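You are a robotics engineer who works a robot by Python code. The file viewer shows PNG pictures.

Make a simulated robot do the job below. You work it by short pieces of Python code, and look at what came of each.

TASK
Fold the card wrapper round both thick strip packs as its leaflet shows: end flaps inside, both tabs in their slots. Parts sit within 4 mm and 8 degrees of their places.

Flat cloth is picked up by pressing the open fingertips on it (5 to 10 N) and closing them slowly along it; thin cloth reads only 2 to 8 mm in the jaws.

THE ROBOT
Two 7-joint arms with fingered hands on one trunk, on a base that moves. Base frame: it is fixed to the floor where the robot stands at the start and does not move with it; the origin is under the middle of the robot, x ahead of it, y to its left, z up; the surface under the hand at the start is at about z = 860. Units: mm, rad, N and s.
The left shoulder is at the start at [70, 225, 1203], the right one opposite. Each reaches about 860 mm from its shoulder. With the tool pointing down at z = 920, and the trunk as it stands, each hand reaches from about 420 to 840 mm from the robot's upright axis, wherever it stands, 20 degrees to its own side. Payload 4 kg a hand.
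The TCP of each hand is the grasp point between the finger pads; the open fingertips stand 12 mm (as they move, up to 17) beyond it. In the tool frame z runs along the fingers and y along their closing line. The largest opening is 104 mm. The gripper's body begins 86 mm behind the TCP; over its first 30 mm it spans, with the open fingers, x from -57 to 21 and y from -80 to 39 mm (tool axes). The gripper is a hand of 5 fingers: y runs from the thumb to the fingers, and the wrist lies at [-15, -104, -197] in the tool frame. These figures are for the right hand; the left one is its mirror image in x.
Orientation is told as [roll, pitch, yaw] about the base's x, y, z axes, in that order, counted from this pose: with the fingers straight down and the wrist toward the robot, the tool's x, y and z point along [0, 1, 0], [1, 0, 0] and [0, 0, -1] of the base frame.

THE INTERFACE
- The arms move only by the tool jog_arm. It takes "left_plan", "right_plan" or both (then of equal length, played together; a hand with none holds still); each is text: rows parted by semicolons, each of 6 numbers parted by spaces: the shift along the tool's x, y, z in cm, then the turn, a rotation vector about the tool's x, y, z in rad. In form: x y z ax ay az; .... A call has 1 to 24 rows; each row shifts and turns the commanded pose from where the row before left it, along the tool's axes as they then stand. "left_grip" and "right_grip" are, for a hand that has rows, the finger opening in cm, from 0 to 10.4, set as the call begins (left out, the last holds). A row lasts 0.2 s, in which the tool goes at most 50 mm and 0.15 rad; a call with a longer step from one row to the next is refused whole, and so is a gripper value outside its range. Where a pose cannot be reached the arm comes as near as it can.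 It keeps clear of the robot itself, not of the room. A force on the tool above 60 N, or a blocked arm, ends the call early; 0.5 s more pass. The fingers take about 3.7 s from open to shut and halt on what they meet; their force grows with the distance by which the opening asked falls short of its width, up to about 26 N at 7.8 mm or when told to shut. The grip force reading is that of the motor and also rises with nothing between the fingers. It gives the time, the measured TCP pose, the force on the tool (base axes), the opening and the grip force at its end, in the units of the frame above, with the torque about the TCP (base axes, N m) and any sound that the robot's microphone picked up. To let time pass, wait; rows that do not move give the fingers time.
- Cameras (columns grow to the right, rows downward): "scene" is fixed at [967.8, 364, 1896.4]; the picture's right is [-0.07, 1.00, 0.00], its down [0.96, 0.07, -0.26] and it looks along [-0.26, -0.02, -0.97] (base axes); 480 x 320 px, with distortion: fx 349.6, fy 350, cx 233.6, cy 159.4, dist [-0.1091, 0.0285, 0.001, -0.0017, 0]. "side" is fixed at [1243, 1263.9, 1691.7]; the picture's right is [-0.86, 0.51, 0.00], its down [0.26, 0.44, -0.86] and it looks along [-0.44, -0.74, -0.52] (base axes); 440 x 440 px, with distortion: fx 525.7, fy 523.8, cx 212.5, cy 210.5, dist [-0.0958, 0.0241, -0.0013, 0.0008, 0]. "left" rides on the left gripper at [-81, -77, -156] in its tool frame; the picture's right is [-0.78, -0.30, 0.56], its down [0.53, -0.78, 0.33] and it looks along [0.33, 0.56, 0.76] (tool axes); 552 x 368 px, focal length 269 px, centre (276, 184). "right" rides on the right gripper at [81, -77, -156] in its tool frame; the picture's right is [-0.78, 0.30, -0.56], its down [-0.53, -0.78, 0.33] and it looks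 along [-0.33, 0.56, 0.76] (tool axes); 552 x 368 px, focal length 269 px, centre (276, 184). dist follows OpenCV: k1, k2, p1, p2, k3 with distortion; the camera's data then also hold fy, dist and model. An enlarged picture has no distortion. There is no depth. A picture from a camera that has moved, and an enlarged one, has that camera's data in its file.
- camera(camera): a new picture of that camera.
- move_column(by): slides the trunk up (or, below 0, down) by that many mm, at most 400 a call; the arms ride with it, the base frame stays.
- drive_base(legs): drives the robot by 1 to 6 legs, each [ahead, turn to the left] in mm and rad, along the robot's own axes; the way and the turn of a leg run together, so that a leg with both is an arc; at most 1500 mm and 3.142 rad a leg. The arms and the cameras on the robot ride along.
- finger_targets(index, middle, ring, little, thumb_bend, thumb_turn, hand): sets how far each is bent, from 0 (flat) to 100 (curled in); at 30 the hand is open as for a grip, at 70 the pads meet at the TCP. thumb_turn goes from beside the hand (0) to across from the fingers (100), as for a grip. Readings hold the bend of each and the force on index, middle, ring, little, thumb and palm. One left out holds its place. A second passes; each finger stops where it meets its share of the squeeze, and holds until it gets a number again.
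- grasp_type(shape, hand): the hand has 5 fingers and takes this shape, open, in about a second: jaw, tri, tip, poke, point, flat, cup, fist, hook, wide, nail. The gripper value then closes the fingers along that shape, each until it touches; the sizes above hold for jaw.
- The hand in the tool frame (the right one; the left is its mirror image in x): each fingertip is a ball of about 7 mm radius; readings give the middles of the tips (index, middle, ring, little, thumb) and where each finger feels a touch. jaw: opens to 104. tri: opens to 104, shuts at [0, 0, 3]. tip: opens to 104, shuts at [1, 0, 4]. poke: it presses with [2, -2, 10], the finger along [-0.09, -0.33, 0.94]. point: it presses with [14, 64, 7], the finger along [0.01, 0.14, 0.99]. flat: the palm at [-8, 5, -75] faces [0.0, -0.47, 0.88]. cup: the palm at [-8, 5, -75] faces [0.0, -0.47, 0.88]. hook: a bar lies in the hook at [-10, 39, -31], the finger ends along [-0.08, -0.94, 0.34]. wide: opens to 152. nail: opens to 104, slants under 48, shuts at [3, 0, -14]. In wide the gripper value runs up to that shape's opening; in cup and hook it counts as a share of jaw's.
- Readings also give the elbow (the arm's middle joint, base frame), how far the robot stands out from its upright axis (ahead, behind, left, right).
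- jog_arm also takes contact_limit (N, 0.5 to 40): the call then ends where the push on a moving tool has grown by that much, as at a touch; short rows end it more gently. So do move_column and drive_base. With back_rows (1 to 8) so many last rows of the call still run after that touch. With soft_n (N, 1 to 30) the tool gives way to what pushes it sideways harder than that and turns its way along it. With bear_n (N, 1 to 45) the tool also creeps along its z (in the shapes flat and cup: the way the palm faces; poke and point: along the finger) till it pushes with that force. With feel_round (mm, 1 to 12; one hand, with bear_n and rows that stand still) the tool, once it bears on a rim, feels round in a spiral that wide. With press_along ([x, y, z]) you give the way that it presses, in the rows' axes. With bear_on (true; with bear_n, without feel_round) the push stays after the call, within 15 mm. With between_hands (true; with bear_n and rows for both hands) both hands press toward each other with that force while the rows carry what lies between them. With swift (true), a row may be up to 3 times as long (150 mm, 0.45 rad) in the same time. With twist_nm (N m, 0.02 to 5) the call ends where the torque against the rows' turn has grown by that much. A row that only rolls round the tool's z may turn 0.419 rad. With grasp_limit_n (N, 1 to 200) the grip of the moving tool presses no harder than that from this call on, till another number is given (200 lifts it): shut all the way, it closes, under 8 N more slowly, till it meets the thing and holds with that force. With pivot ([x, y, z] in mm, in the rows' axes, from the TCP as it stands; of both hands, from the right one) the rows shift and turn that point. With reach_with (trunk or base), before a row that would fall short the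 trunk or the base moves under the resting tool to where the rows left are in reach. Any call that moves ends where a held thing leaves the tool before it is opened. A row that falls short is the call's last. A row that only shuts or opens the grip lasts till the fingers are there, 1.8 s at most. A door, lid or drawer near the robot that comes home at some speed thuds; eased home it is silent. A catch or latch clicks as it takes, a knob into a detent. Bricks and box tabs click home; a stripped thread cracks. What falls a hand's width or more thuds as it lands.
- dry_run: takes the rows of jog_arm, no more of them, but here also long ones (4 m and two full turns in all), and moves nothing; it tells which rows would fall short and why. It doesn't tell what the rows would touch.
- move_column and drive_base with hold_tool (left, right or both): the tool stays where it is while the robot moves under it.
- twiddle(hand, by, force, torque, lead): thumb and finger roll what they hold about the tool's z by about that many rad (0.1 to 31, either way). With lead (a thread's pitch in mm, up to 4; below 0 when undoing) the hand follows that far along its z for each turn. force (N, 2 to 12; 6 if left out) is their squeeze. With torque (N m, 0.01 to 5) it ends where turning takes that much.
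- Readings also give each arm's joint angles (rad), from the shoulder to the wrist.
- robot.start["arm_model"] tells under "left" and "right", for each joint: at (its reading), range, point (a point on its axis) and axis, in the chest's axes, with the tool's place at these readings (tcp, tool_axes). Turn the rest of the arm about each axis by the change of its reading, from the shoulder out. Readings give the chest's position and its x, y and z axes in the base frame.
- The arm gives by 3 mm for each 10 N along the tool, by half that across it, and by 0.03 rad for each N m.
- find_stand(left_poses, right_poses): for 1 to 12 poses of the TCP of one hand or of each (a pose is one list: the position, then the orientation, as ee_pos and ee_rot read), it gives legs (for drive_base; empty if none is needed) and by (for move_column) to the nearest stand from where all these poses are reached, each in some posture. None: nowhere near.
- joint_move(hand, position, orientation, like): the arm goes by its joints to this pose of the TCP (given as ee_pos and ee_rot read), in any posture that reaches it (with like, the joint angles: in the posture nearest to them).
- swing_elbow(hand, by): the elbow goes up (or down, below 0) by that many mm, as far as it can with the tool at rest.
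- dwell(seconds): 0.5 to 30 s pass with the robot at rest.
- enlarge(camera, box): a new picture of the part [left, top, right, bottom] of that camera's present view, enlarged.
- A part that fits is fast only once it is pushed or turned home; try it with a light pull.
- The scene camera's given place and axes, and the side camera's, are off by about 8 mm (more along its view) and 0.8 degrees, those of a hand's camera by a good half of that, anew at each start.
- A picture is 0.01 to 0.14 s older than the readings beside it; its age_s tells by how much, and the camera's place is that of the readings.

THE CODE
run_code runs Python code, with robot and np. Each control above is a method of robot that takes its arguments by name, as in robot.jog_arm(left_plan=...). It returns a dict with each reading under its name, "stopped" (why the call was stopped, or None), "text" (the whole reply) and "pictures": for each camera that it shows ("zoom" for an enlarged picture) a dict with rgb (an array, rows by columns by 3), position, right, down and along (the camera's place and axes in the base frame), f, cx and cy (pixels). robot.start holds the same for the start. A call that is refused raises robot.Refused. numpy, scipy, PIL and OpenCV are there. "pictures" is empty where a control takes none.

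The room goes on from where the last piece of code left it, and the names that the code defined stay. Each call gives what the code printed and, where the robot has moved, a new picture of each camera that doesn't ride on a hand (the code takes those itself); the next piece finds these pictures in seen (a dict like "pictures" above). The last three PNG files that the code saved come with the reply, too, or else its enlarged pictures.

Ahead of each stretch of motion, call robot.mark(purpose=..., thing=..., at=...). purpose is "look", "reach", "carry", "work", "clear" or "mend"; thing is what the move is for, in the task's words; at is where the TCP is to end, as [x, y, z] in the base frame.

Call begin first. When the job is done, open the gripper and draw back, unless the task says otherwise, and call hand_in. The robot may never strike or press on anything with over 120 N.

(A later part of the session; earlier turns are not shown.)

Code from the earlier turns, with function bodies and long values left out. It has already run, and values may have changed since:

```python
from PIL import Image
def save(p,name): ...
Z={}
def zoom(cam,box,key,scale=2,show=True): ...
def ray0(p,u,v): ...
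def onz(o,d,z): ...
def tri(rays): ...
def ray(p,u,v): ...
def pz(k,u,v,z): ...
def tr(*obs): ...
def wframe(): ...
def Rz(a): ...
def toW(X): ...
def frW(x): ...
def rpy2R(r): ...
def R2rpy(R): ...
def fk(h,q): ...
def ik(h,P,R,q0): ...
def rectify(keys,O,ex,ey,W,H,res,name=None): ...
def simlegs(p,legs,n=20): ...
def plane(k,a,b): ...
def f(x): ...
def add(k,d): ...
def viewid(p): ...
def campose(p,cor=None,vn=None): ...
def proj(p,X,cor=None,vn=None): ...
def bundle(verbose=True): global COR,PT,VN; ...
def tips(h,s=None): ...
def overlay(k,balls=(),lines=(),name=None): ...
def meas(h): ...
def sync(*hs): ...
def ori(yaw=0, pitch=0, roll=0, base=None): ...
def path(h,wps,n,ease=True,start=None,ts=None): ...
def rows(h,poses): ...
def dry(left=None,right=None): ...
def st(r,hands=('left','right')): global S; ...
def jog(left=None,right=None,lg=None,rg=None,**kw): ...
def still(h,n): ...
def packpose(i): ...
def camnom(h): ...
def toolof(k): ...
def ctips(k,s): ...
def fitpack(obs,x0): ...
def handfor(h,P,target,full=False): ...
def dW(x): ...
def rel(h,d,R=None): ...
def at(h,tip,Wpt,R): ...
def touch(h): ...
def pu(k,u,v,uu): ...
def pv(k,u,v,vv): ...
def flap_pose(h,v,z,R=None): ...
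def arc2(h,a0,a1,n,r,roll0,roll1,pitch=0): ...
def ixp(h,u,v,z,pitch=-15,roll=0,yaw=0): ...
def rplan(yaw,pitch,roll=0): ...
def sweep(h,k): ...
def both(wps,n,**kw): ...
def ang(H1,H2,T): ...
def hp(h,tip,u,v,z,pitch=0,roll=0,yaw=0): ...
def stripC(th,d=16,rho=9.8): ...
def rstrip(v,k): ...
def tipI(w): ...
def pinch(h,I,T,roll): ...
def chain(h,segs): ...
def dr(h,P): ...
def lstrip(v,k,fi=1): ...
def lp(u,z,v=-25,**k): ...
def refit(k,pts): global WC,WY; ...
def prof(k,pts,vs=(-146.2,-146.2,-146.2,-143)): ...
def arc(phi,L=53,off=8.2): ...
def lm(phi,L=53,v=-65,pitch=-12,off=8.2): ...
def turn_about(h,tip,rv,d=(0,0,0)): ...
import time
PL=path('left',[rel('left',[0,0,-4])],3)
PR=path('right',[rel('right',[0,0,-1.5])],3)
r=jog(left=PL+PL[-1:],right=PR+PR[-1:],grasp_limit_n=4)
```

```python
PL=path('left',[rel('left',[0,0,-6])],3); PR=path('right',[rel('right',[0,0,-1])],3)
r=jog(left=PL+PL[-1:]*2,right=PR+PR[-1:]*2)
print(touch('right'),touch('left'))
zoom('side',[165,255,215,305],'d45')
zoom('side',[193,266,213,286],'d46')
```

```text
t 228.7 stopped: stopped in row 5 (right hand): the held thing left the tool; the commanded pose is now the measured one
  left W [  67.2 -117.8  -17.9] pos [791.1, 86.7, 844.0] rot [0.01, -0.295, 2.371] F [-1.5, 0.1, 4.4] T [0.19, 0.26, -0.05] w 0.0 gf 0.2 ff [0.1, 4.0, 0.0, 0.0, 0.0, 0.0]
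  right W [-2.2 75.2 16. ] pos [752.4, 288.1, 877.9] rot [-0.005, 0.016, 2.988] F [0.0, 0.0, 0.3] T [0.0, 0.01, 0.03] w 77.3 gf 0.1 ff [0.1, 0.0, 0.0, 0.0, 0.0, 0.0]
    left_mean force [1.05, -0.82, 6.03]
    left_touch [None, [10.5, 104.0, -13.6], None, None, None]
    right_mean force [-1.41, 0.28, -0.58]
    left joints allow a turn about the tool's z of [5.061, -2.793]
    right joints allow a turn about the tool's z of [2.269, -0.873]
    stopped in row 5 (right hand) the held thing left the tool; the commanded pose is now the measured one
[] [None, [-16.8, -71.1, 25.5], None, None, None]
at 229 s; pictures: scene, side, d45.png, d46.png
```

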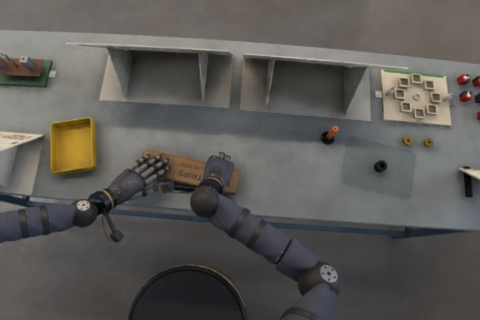

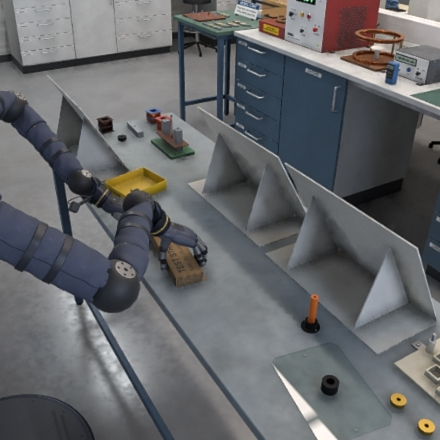

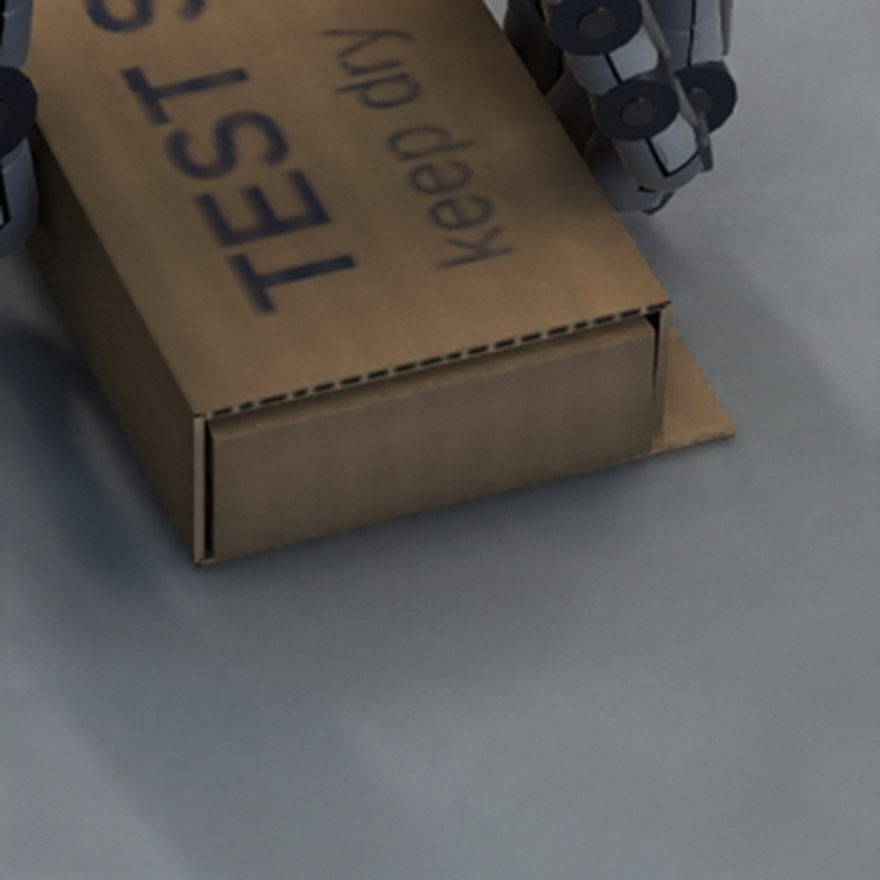

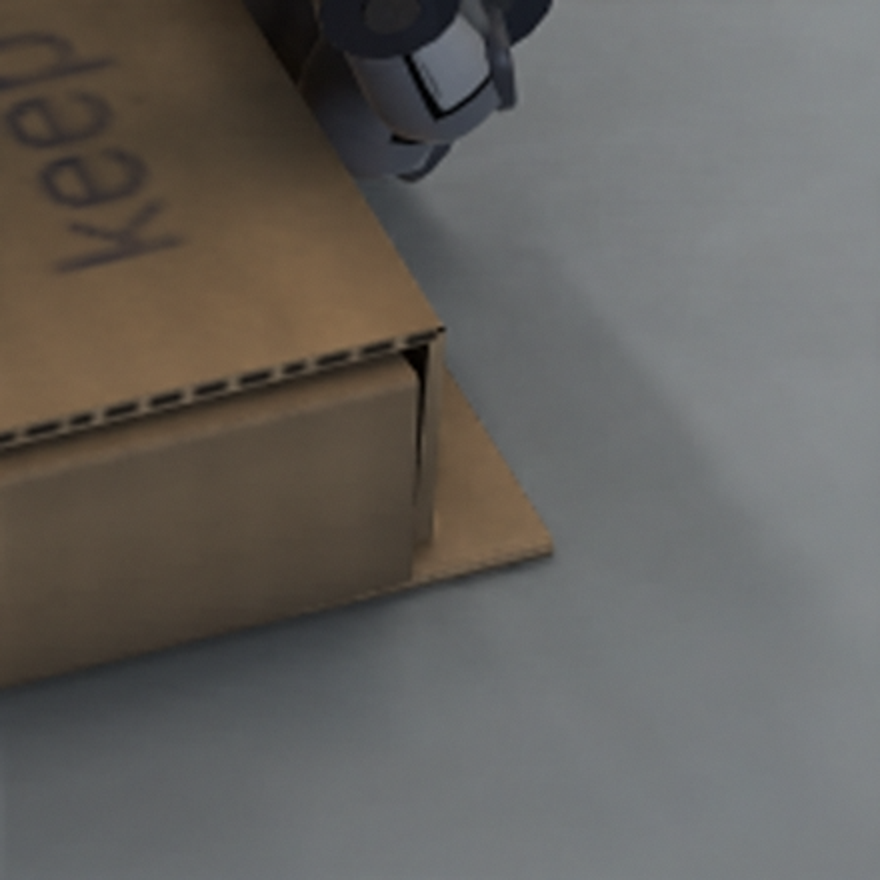

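```python
sync()
PL=path('left',[lp(-15,40,-70,pitch=-15,yaw=35)],4)
robot.mark(purpose='clear',thing='lid of the card wrapper',at=[float(x) for x in PL[-1][0]])
r=jog(left=PL)
print(touch('right'),touch('left'),[toW(t).round(1) for t in tips('right')],[toW(t).round(1) for t in tips('left')])
zoom('side',[165,255,215,305],'d47')
zoom('side',[193,266,213,286],'d48')
zoom('scene',[135,143,195,183],'s48')
```

```text
t 229.9 stopped: None
  left W [  72.  -117.7  -11.4] pos [795.9, 86.0, 850.5] rot [-0.005, -0.252, 2.379] F [-1.9, 0.2, 1.1] T [0.02, 0.07, 0.04] w 95.8 gf 0.0 ff [0.1, 0.7, 0.0, 0.1, 0.0, 0.1]
    left_touch [None, [11.0, 102.1, -11.3], None, None, None]
    left joints allow a turn about the tool's z of [5.236, -2.618]
[] [None, [-13.2, -71.9, 25.0], None, None, None] [array([-48.7,  68.9,  11.5]), array([-48.7,  85.8,  11.6]), array([-49.1, 102.7,  15.8]), array([-48.5, 116.9,  28.7]), array([40.9, 74.9, 13.5])] [array([  7.2, -58.6,  36.4]), array([-13.1, -71.4,  31.1]), array([-18.4, -94.3,  36.4]), array([ -12.5, -125.4,   42.4]), array([ 59.6, -60.1,  48.3])]
at 230 s; pictures: scene, side, d47.png, d48.png, s48.png
```

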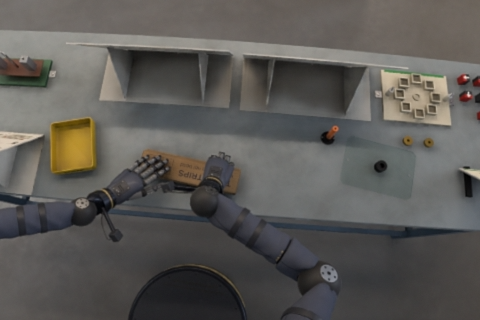

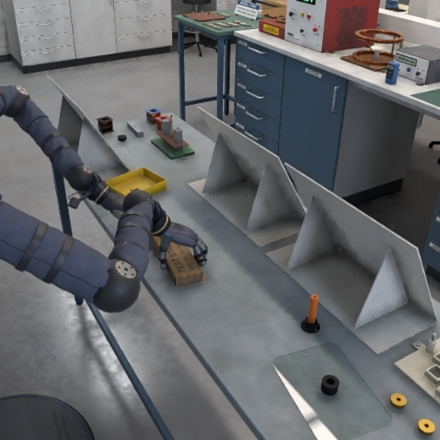

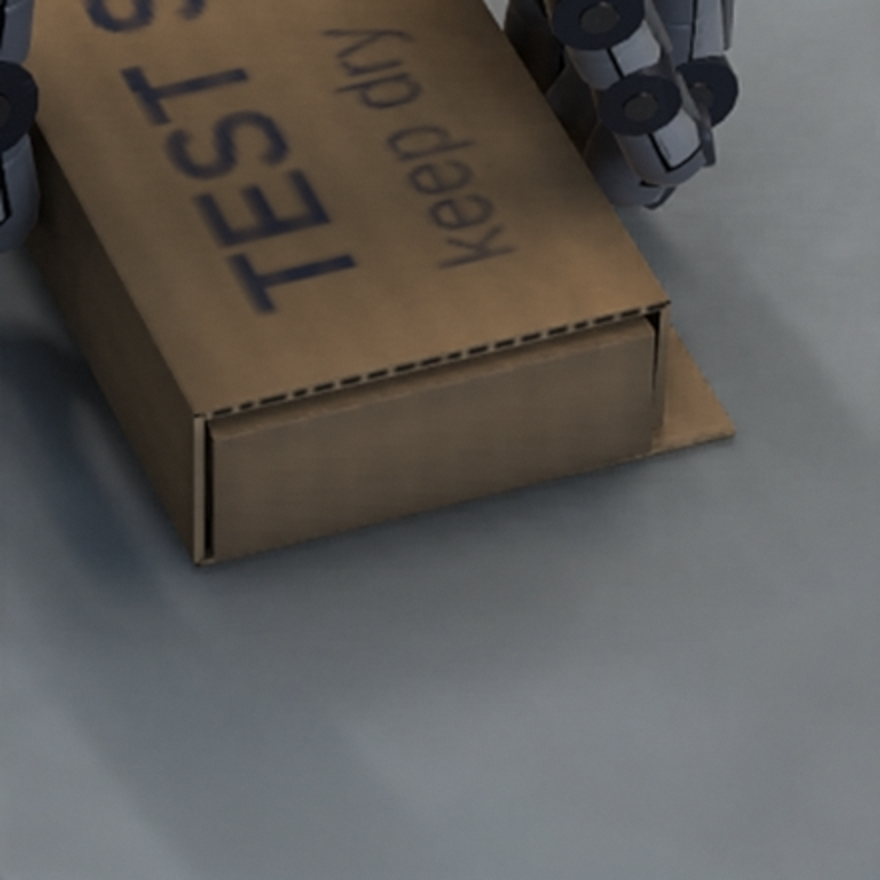

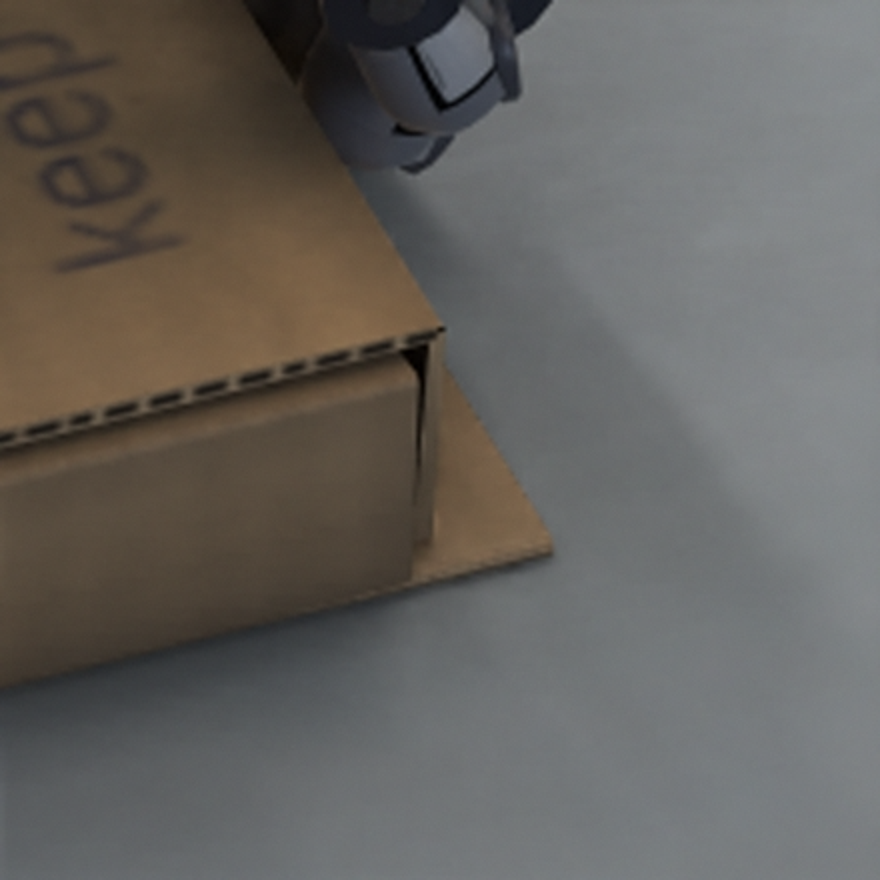

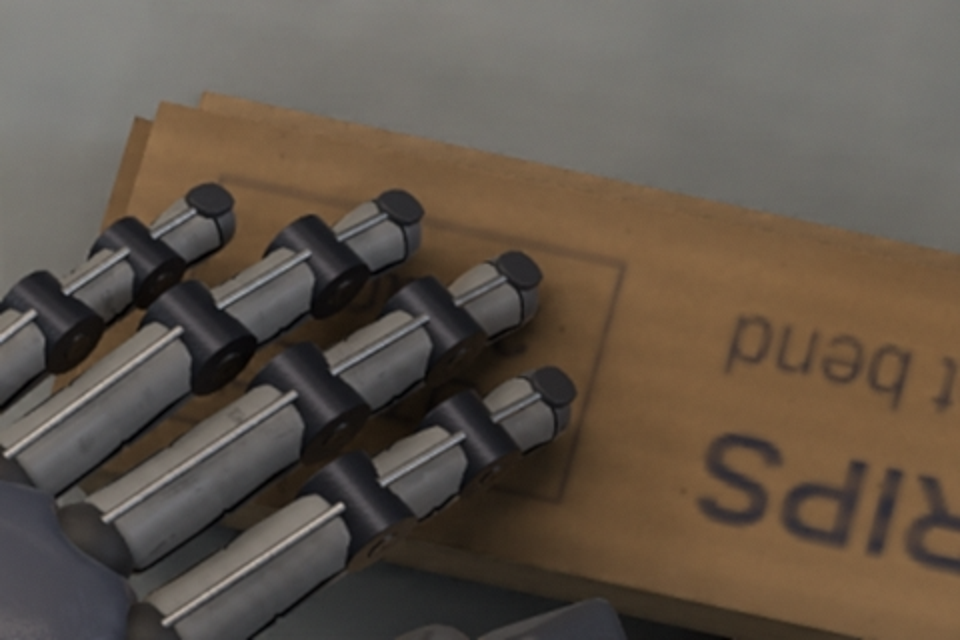

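```python
robot.mark(purpose='work',thing='tabs of the card wrapper, light pull to check them',at=[float(x) for x in rel('right',[2,0,4])[0]])
PL=path('left',[rel('left',[0,0,9])],4); PR=path('right',[rel('right',[2.5,0,0])],2)
r=jog(left=PL+PL[-1:],right=PR+PR[-1:]*3,rg=66,grasp_limit_n=4)
print(touch('right'),touch('left'))
PR=path('right',[rel('right',[0,0,4])],3,ease=False)
r=jog(right=PR+PR[-1:]*2)
print(touch('right'),touch('left'))
zoom('side',[165,255,215,305],'d49')
zoom('side',[193,266,213,286],'d50')
zoom('scene',[135,143,195,183],'s50')
```

```text
t 231.9 stopped: None
  left W [  71.7 -116.3   -0.1] pos [795.8, 87.4, 861.8] rot [-0.007, -0.251, 2.375] F [-0.2, 0.3, -0.2] T [0.03, -0.01, 0.0] w 95.8 gf 0.0 ff [0.1, 0.0, 0.0, 0.0, 0.0, 0.0]
  right W [-0.4 75.  15.9] pos [754.1, 287.6, 877.8] rot [-0.004, 0.016, 2.989] F [-3.4, -1.2, -0.3] T [-0.02, -0.02, 0.04] w 69.6 gf 4.2 ff [2.4, 2.0, 1.1, 0.0, 2.4, 0.1]
    right_touch [[6.4, 36.2, 4.5], [-10.4, 35.7, 4.4], [-27.7, 36.4, 0.6], None, [-0.3, -35.7, 2.4]]
    left joints allow a turn about the tool's z of [5.236, -2.618]
    right joints allow a turn about the tool's z of [2.269, -0.873]
[[-36.5, 68.5, 10.8], [-36.1, 85.3, 11.0], [-36.9, 102.6, 14.8], None, [35.3, 75.4, 14.1]] []
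t 233.0 stopped: None
  right W [-1.5 76.2 20.6] pos [753.2, 288.9, 882.5] rot [-0.004, 0.014, 2.989] F [-0.7, 0.0, 0.0] T [0.03, 0.07, 0.01] w 69.3 gf 3.8 ff [1.7, 1.5, 0.5, 0.0, 3.0, 0.0]
    left_mean force [0.31, -0.09, 0.34]
    right_mean force [-1.32, -0.47, -1.68]
    right_touch [[5.9, 35.5, 4.0], [-10.8, 35.2, 3.9], [-28.2, 34.4, 0.3], None, [0.3, -36.0, 3.2]]
    right joints allow a turn about the tool's z of [2.269, -0.873]
[[-36.9, 70.2, 16.1], [-36.7, 86.9, 16.3], [-36.0, 104.3, 19.9], None, [34.5, 76.0, 17.9]] []
at 233 s; pictures: scene, side, d49.png, d50.png, s50.png
```

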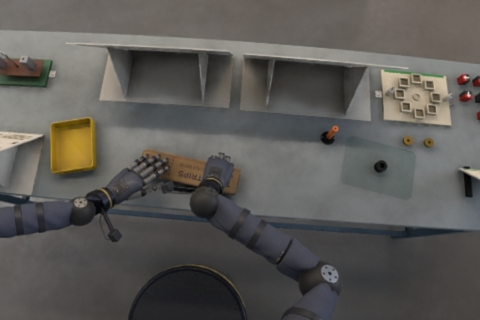

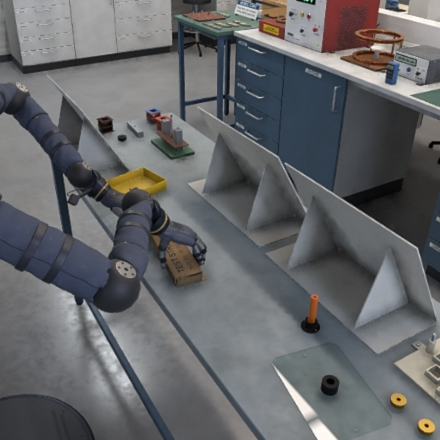

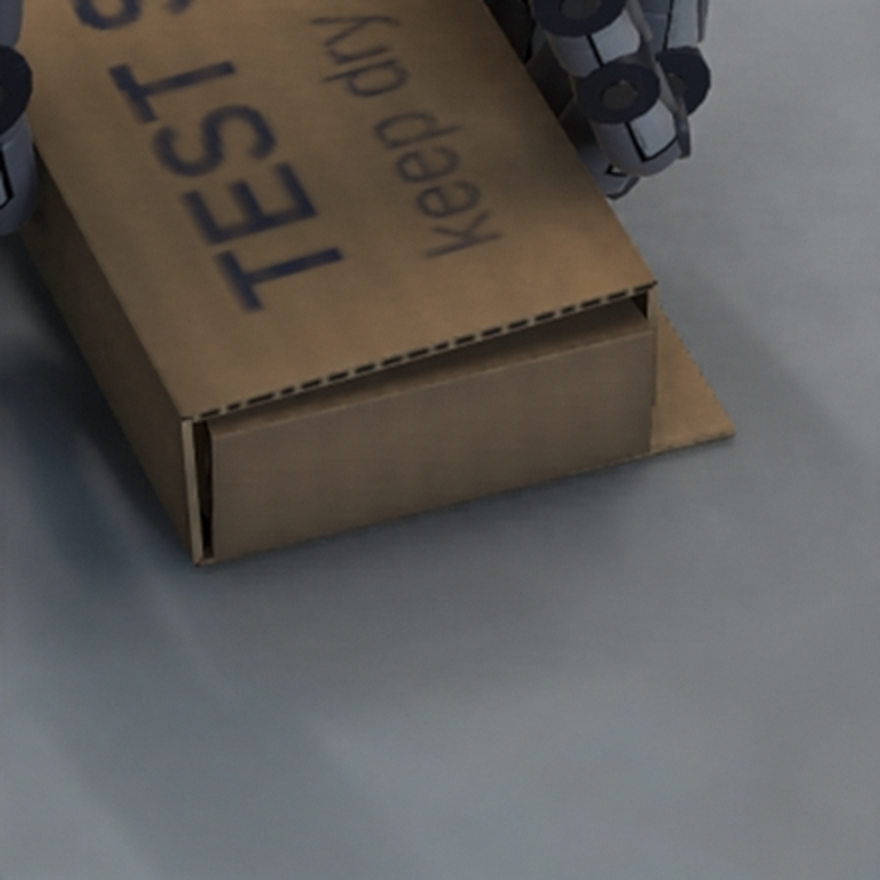

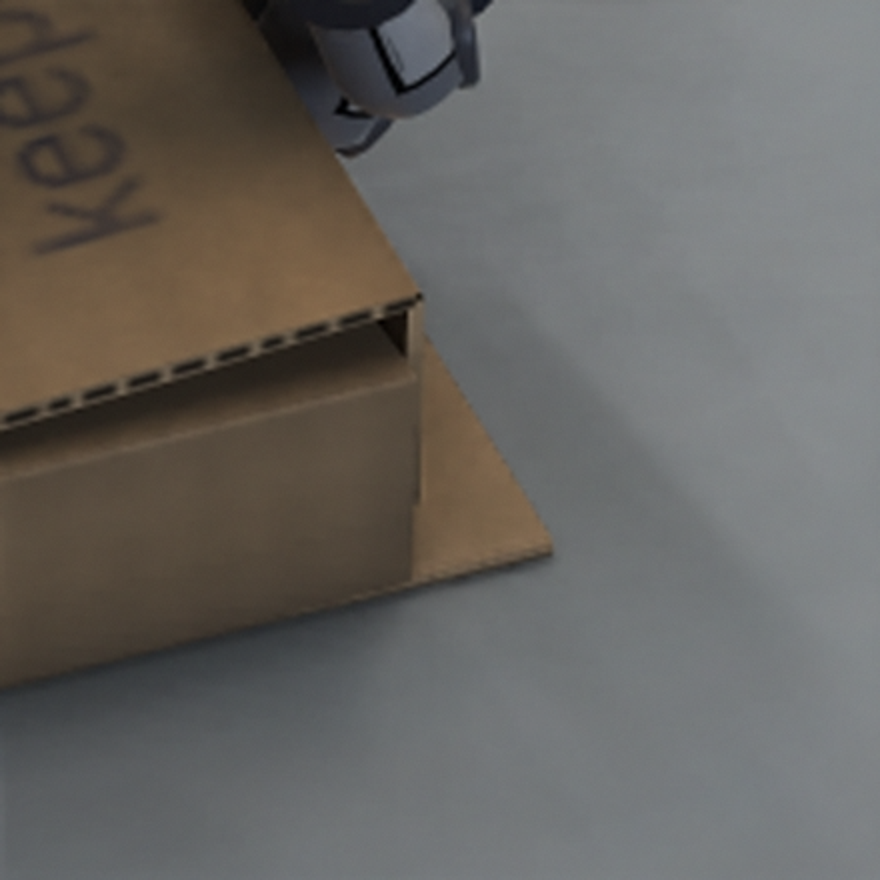

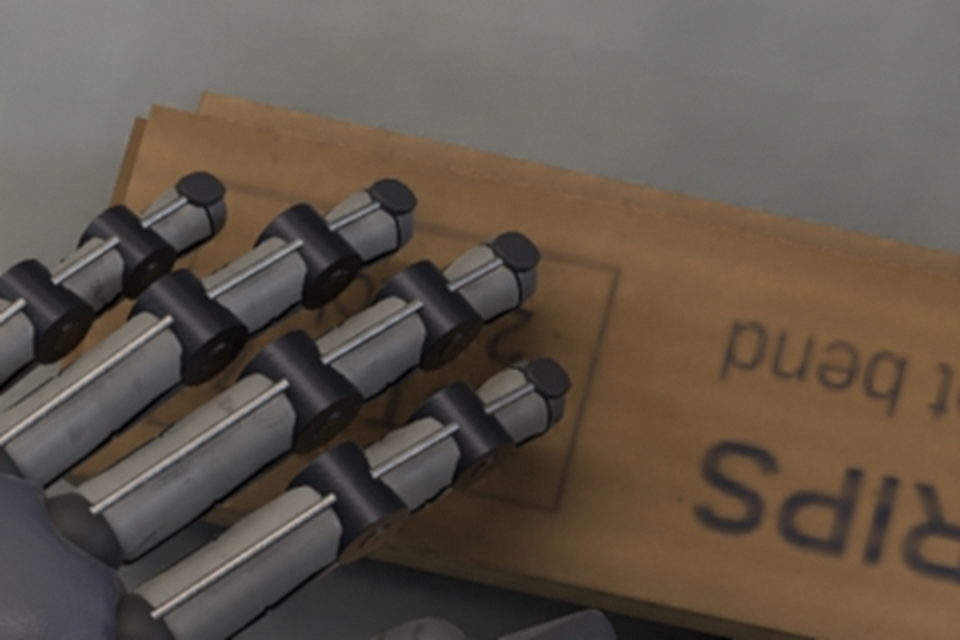

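```python
def crop(k,cx,cy,w=60,h=40,s=8):
    a=Z[k]['rgb'].astype(np.uint8); cx//=2; cy//=2
    im=Image.fromarray(a).crop((cx-w//2,cy-h//2,cx+w//2,cy+h//2)).resize((w*s,h*s),Image.BICUBIC)
    return np.clip((np.array(im)/255.)**0.7*255*1.1,0,255).astype(np.uint8)
A=np.vstack([np.hstack([crop('r22',375,610),crop('r26',628,418)]),np.hstack([crop('s31',155,150),crop('l33',232,50)]),np.hstack([crop('r34',665,362),crop('r35',712,272)])])
Image.fromarray(A).save('tabs.png')
B=np.vstack([np.hstack([crop('r26',765,180),crop('r26',605,260)]),np.hstack([crop('r33',630,342),crop('r29',775,315)])])
Image.fromarray(B).save('slots.png')
for k,px in [('d47',(668,302)),('d49',(656,284)),('d44',(665,297))]: print(k,pv(k,*px,146.2))
for k,px in [('d48',(432,542)),('d50',(419,505))]: print(k,pv(k,*px,143))
```

```text
d47 [-36.5 146.2  24.9]
d49 [-34.7 146.2  28.7]
d44 [-36.  146.2  26. ]
d48 [-36.8 143.   -0.5]
d50 [-35.6 143.    3.9]
at 233 s; pictures: tabs.png, slots.png
```

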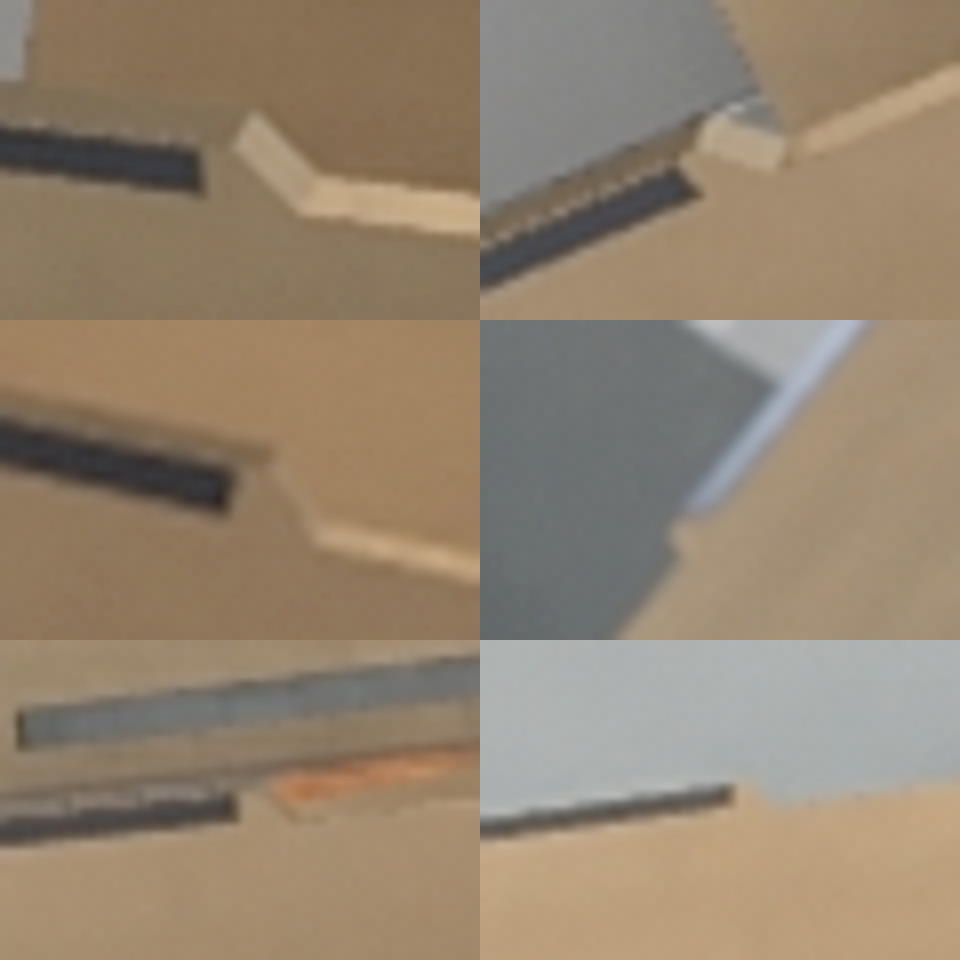

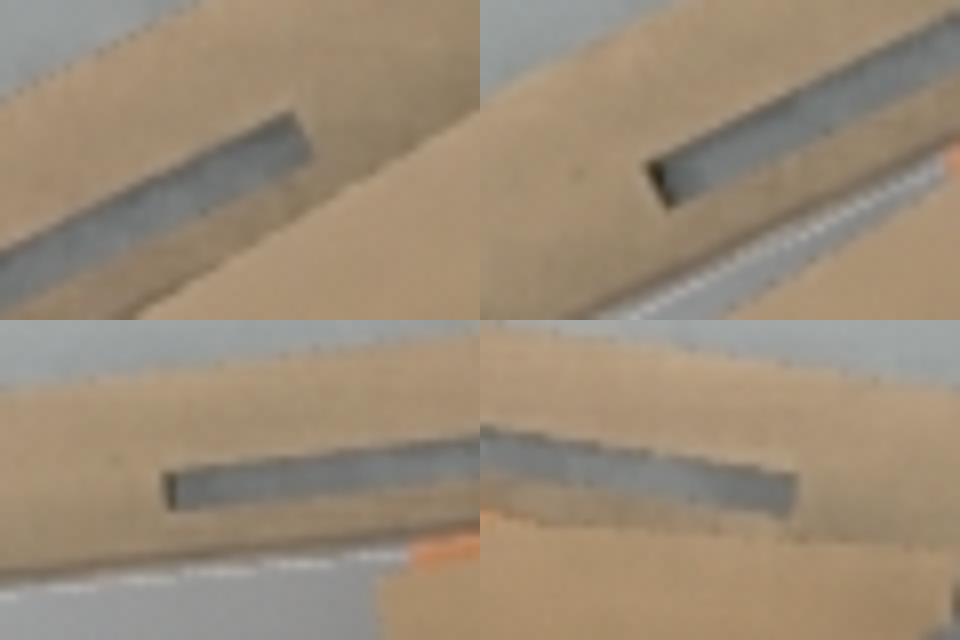

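```python
print('left wall',toW(pz('s48',135,118,861.9+22.5)),toW(pz('s50',137,117,861.9+22.5)),'lid corner',toW(pz('s48',160,101,861.9+25.8)),'lip',toW(pz('s48',205,92,861.9)))
PL=path('left',[lp(-21,42,-72,pitch=-15,yaw=35),lp(-22,29,-72,pitch=-15,yaw=35)],5)
PR=still('right',2)+path('right',[rel('right',[-1.5,0,-4])],3)
robot.mark(purpose='work',thing='tabs of the card wrapper, into their slots',at=[float(x) for x in PL[-1][0]])
r=jog(left=PL+PL[-1:],right=PR+PR[-1:])
print(touch('right'),touch('left'))
zoom('side',[165,255,215,305],'d51')
zoom('side',[193,266,213,286],'d52')
```

```text
left wall [ -32.9 -150.2   22.5] [ -33.2 -149.8   22.5] lid corner [ -36.4 -145.4   25.8] lip [ -46.  -145.8    0. ]
t 234.5 stopped: None
  left W [  65.  -116.9  -17. ] pos [789.1, 87.9, 844.9] rot [-0.002, -0.269, 2.374] F [0.5, -1.0, 5.2] T [0.37, 0.47, 0.02] w 0.0 gf 0.0 ff [1.2, 2.7, 1.4, 0.0, 0.0, 0.0]
  right W [-0.4 75.1 17.8] pos [754.1, 287.7, 879.7] rot [-0.004, 0.016, 2.989] F [1.0, 0.5, 2.3] T [0.02, 0.01, 0.05] w 67.2 gf 3.4 ff [1.3, 1.0, 0.4, 0.0, 3.1, 0.1]
    left_touch [[-12.0, 95.0, -19.5], [10.9, 106.5, -16.9], [32.4, 97.0, -19.9], None, None]
    right_touch [[5.7, 35.7, 4.2], [-10.6, 34.1, 3.4], None, None, [0.4, -37.2, 2.8]]
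    left joints allow a turn about the tool's z of [5.236, -2.793]
    right joints allow a turn about the tool's z of [2.269, -0.873]
[[-36.0, 69.3, 13.0], [-34.5, 85.6, 13.9], None, None, [36.8, 74.8, 15.6]] [[1.2, -57.4, 27.1], [-21.6, -69.4, 27.6], [-25.8, -92.7, 27.9], None, None]
at 235 s; pictures: scene, side, d51.png, d52.png
```

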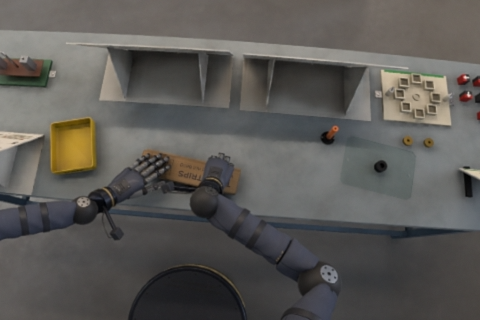

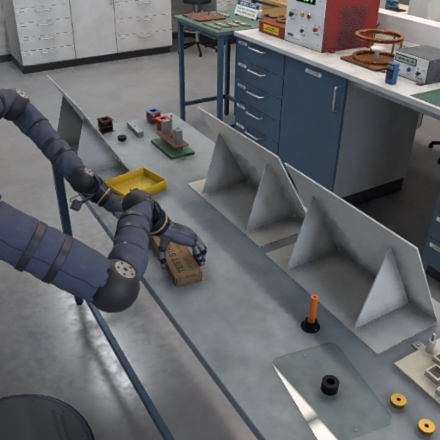

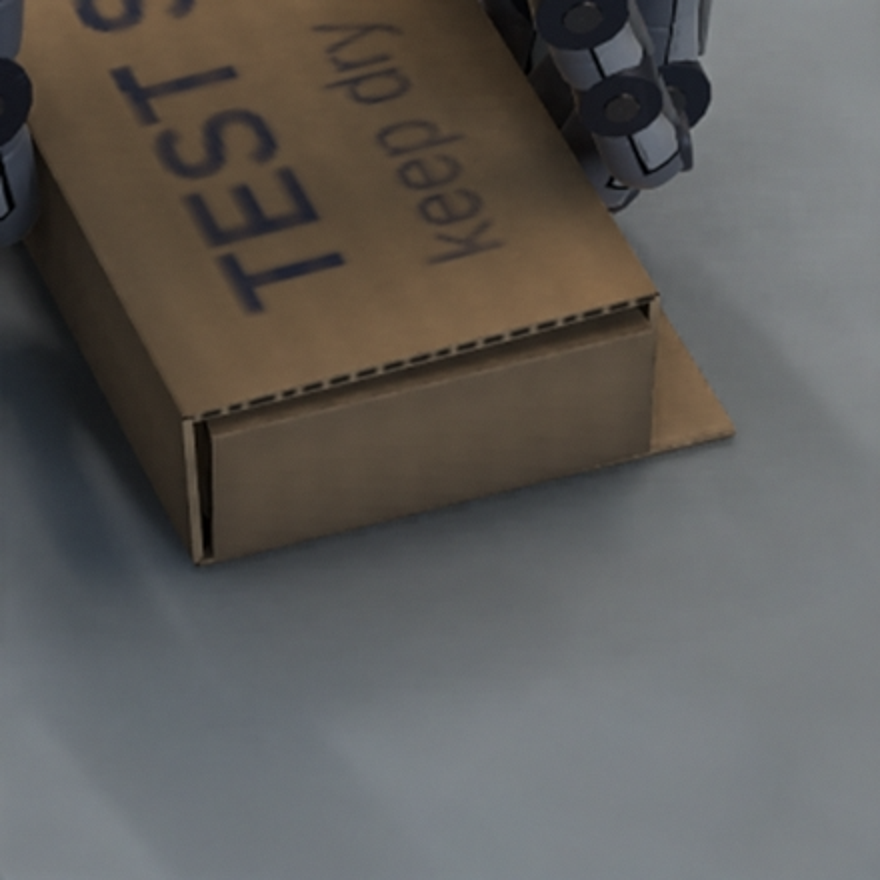

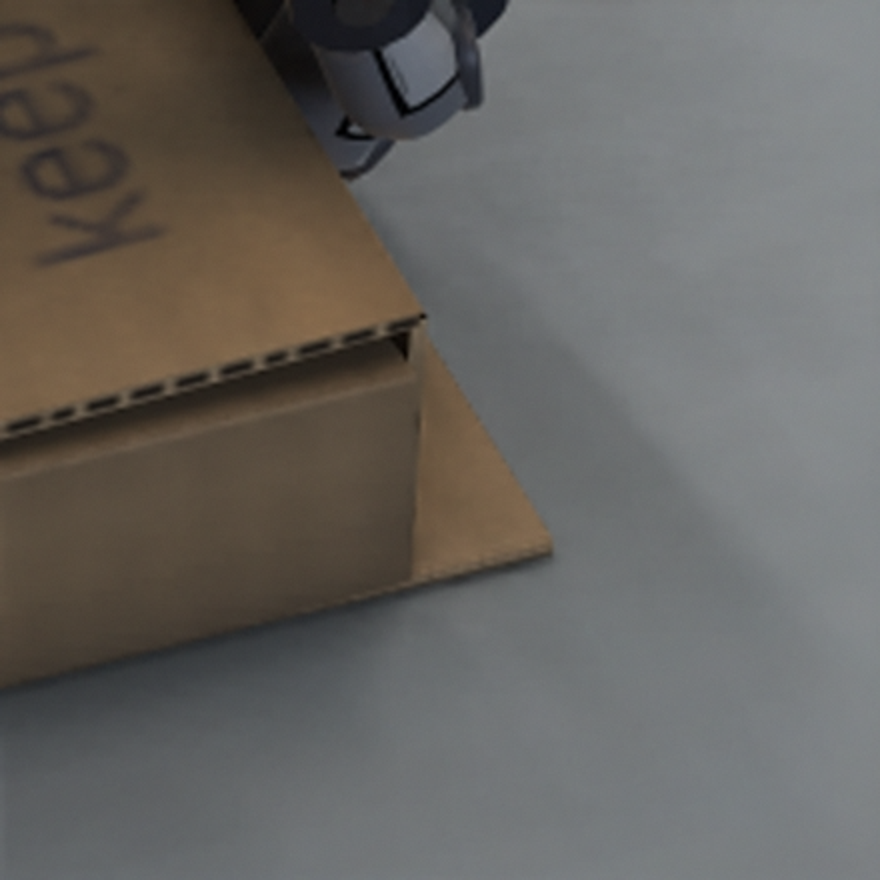

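```python
PL=path('left',[rel('left',[-1,0,1.5])],2); PR=path('right',[rel('right',[-1.5,0,0])],2)
r=jog(left=PL+PL[-1:]*2,right=PR+PR[-1:]*2,rg=77)
print(touch('right'),touch('left'))
zoom('side',[165,255,215,305],'d53')
zoom('side',[193,266,213,286],'d54')
```

```text
t 236.6 stopped: None
  left W [  62.8 -117.8  -14.6] pos [786.8, 87.3, 847.3] rot [0.0, -0.271, 2.371] F [1.2, 0.5, 7.3] T [0.33, 0.52, -0.01] w 96.1 gf 0.1 ff [0.1, 3.3, 3.2, 0.0, 0.0, 0.0]
  right W [-1.1 75.4 16.8] pos [753.5, 288.1, 878.7] rot [-0.004, 0.016, 2.989] F [0.0, -0.2, -0.1] T [0.0, 0.0, 0.01] w 76.5 gf 0.0 ff [0.1, 0.0, 0.0, 0.0, 0.0, 0.1]
    left_mean force [0.59, 0.86, 6.13]
    left_touch [None, [11.3, 105.1, -14.7], [31.6, 94.9, -16.8], None, None]
    right_mean force [0.33, 0.08, -0.29]
    left joints allow a turn about the tool's z of [5.236, -2.793]
    right joints allow a turn about the tool's z of [2.269, -0.873]
[] [None, [-23.2, -70.9, 27.7], [-26.4, -93.4, 27.0], None, None]
at 237 s; pictures: scene, side, d53.png, d54.png
```

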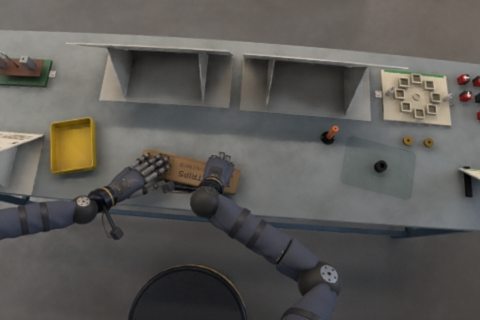

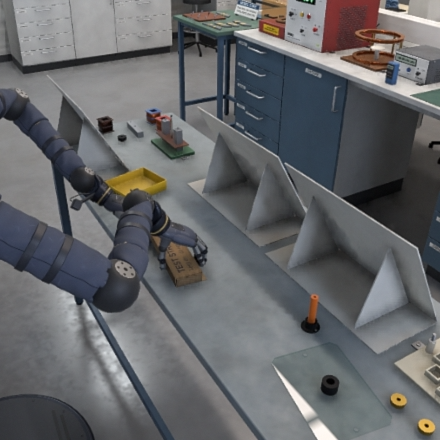

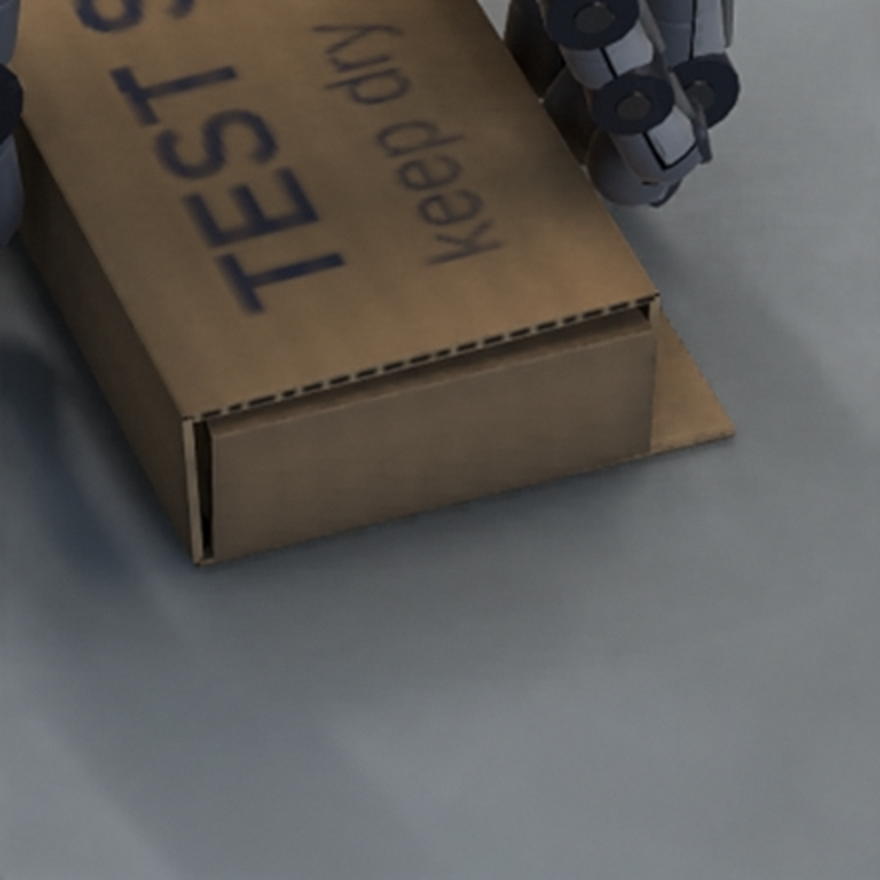

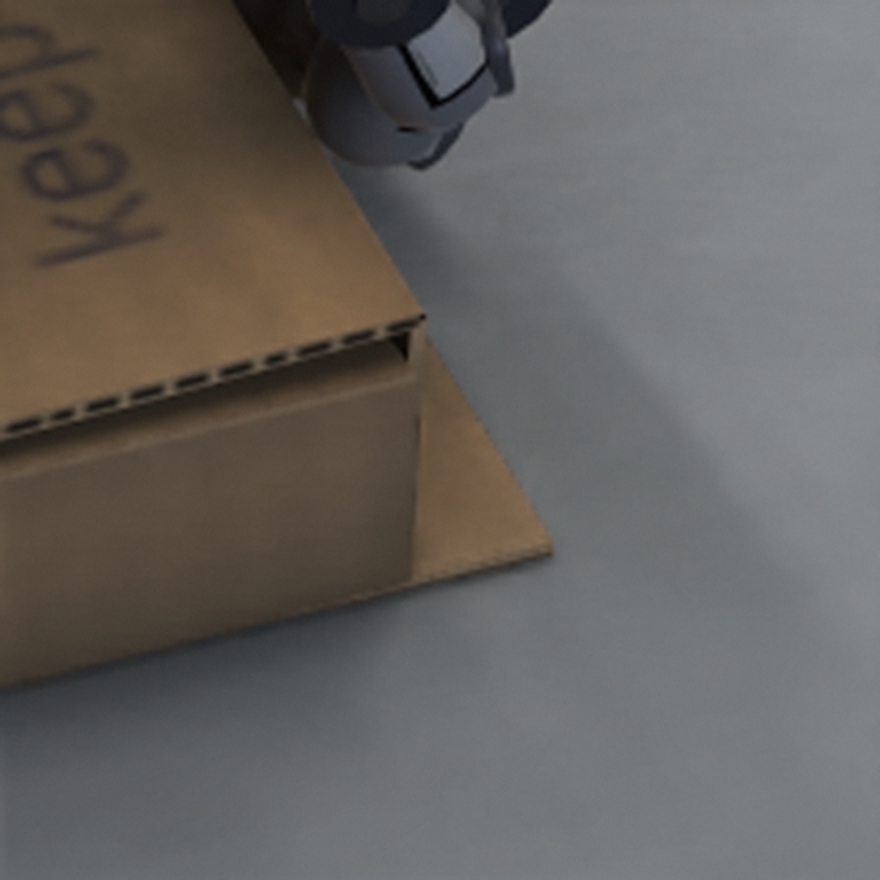

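```python
PL=path('left',[rel('left',[-1.5,0,3])],3,ease=False)
r=jog(left=PL+PL[-1:])
print(touch('right'),touch('left'))
zoom('side',[165,255,215,305],'d55')
zoom('side',[193,266,213,286],'d56')
```

```text
t 237.6 stopped: None
  left W [  64.2 -117.9  -13.9] pos [788.1, 87.0, 848.0] rot [-0.004, -0.267, 2.374] F [0.3, 0.9, 3.1] T [0.23, 0.34, -0.1] w 96.1 gf 0.0 ff [0.0, 3.8, 0.1, 0.0, 0.0, 0.0]
    left_touch [None, [9.8, 103.8, -13.9], None, None, None]
    left joints allow a turn about the tool's z of [5.236, -2.793]
[] [None, [-20.4, -70.5, 26.9], None, None, None]
at 238 s; pictures: scene, side, d55.png, d56.png
```

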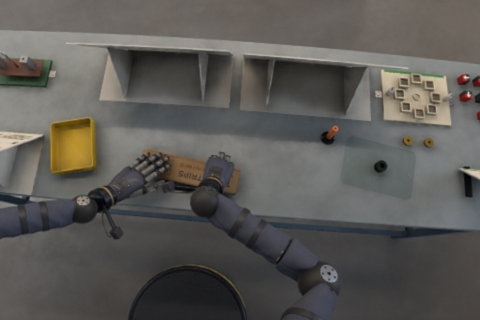

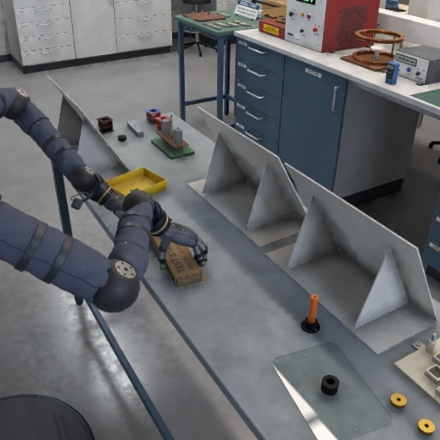

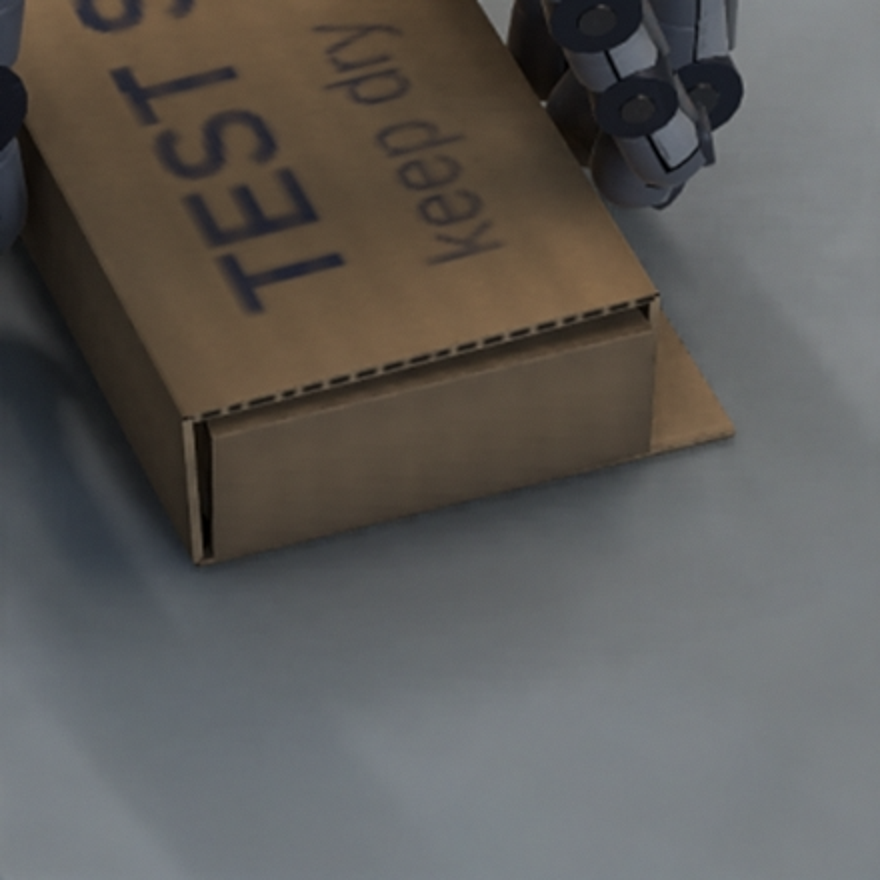

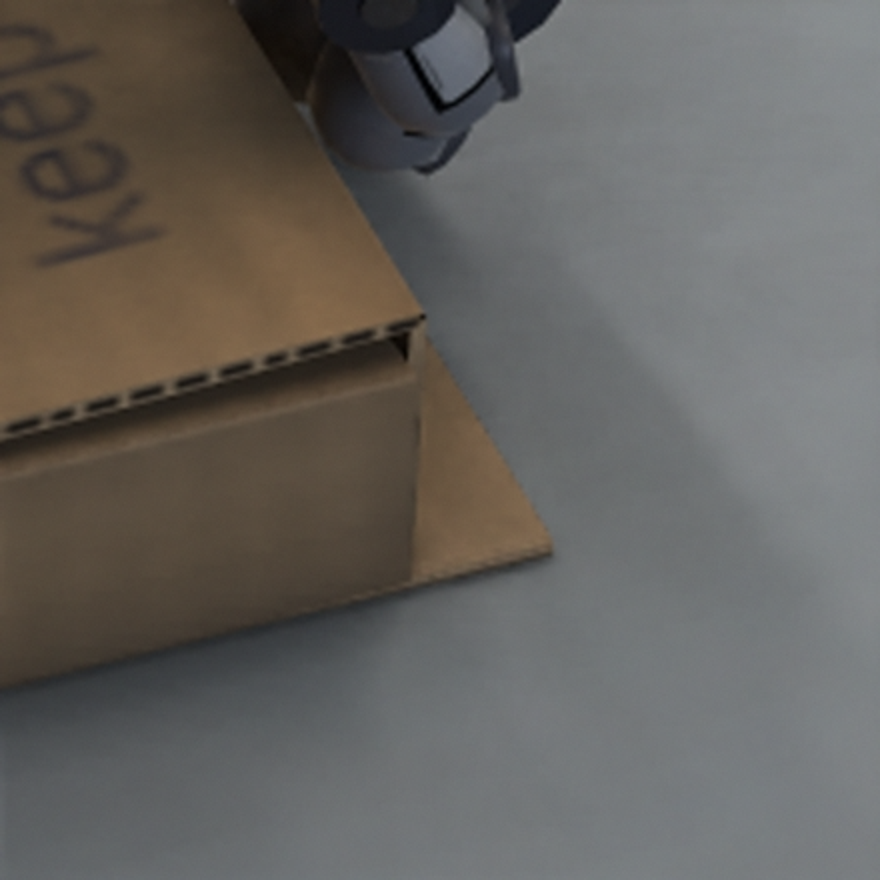

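```python
PL=path('left',[rel('left',[-0.5,0,2.5])],3,ease=False)
r=jog(left=PL+PL[-1:])
print(touch('right'),touch('left'))
zoom('side',[165,255,215,305],'d57')
zoom('side',[193,266,213,286],'d58')
```

```text
t 238.9 stopped: None
  left W [  62.6 -118.5  -13. ] pos [786.5, 86.7, 848.9] rot [-0.003, -0.258, 2.376] F [1.0, 0.3, 2.2] T [0.1, 0.16, -0.09] w 96.1 gf 0.1 ff [0.0, 1.8, 0.0, 0.0, 0.1, 0.0]
    left_touch [None, [10.1, 104.0, -13.2], None, None, None]
    left joints allow a turn about the tool's z of [5.236, -2.618]
    heard click, click, click, click
[] [None, [-22.8, -71.1, 26.3], None, None, None]
at 239 s; pictures: scene, side, d57.png, d58.png
```

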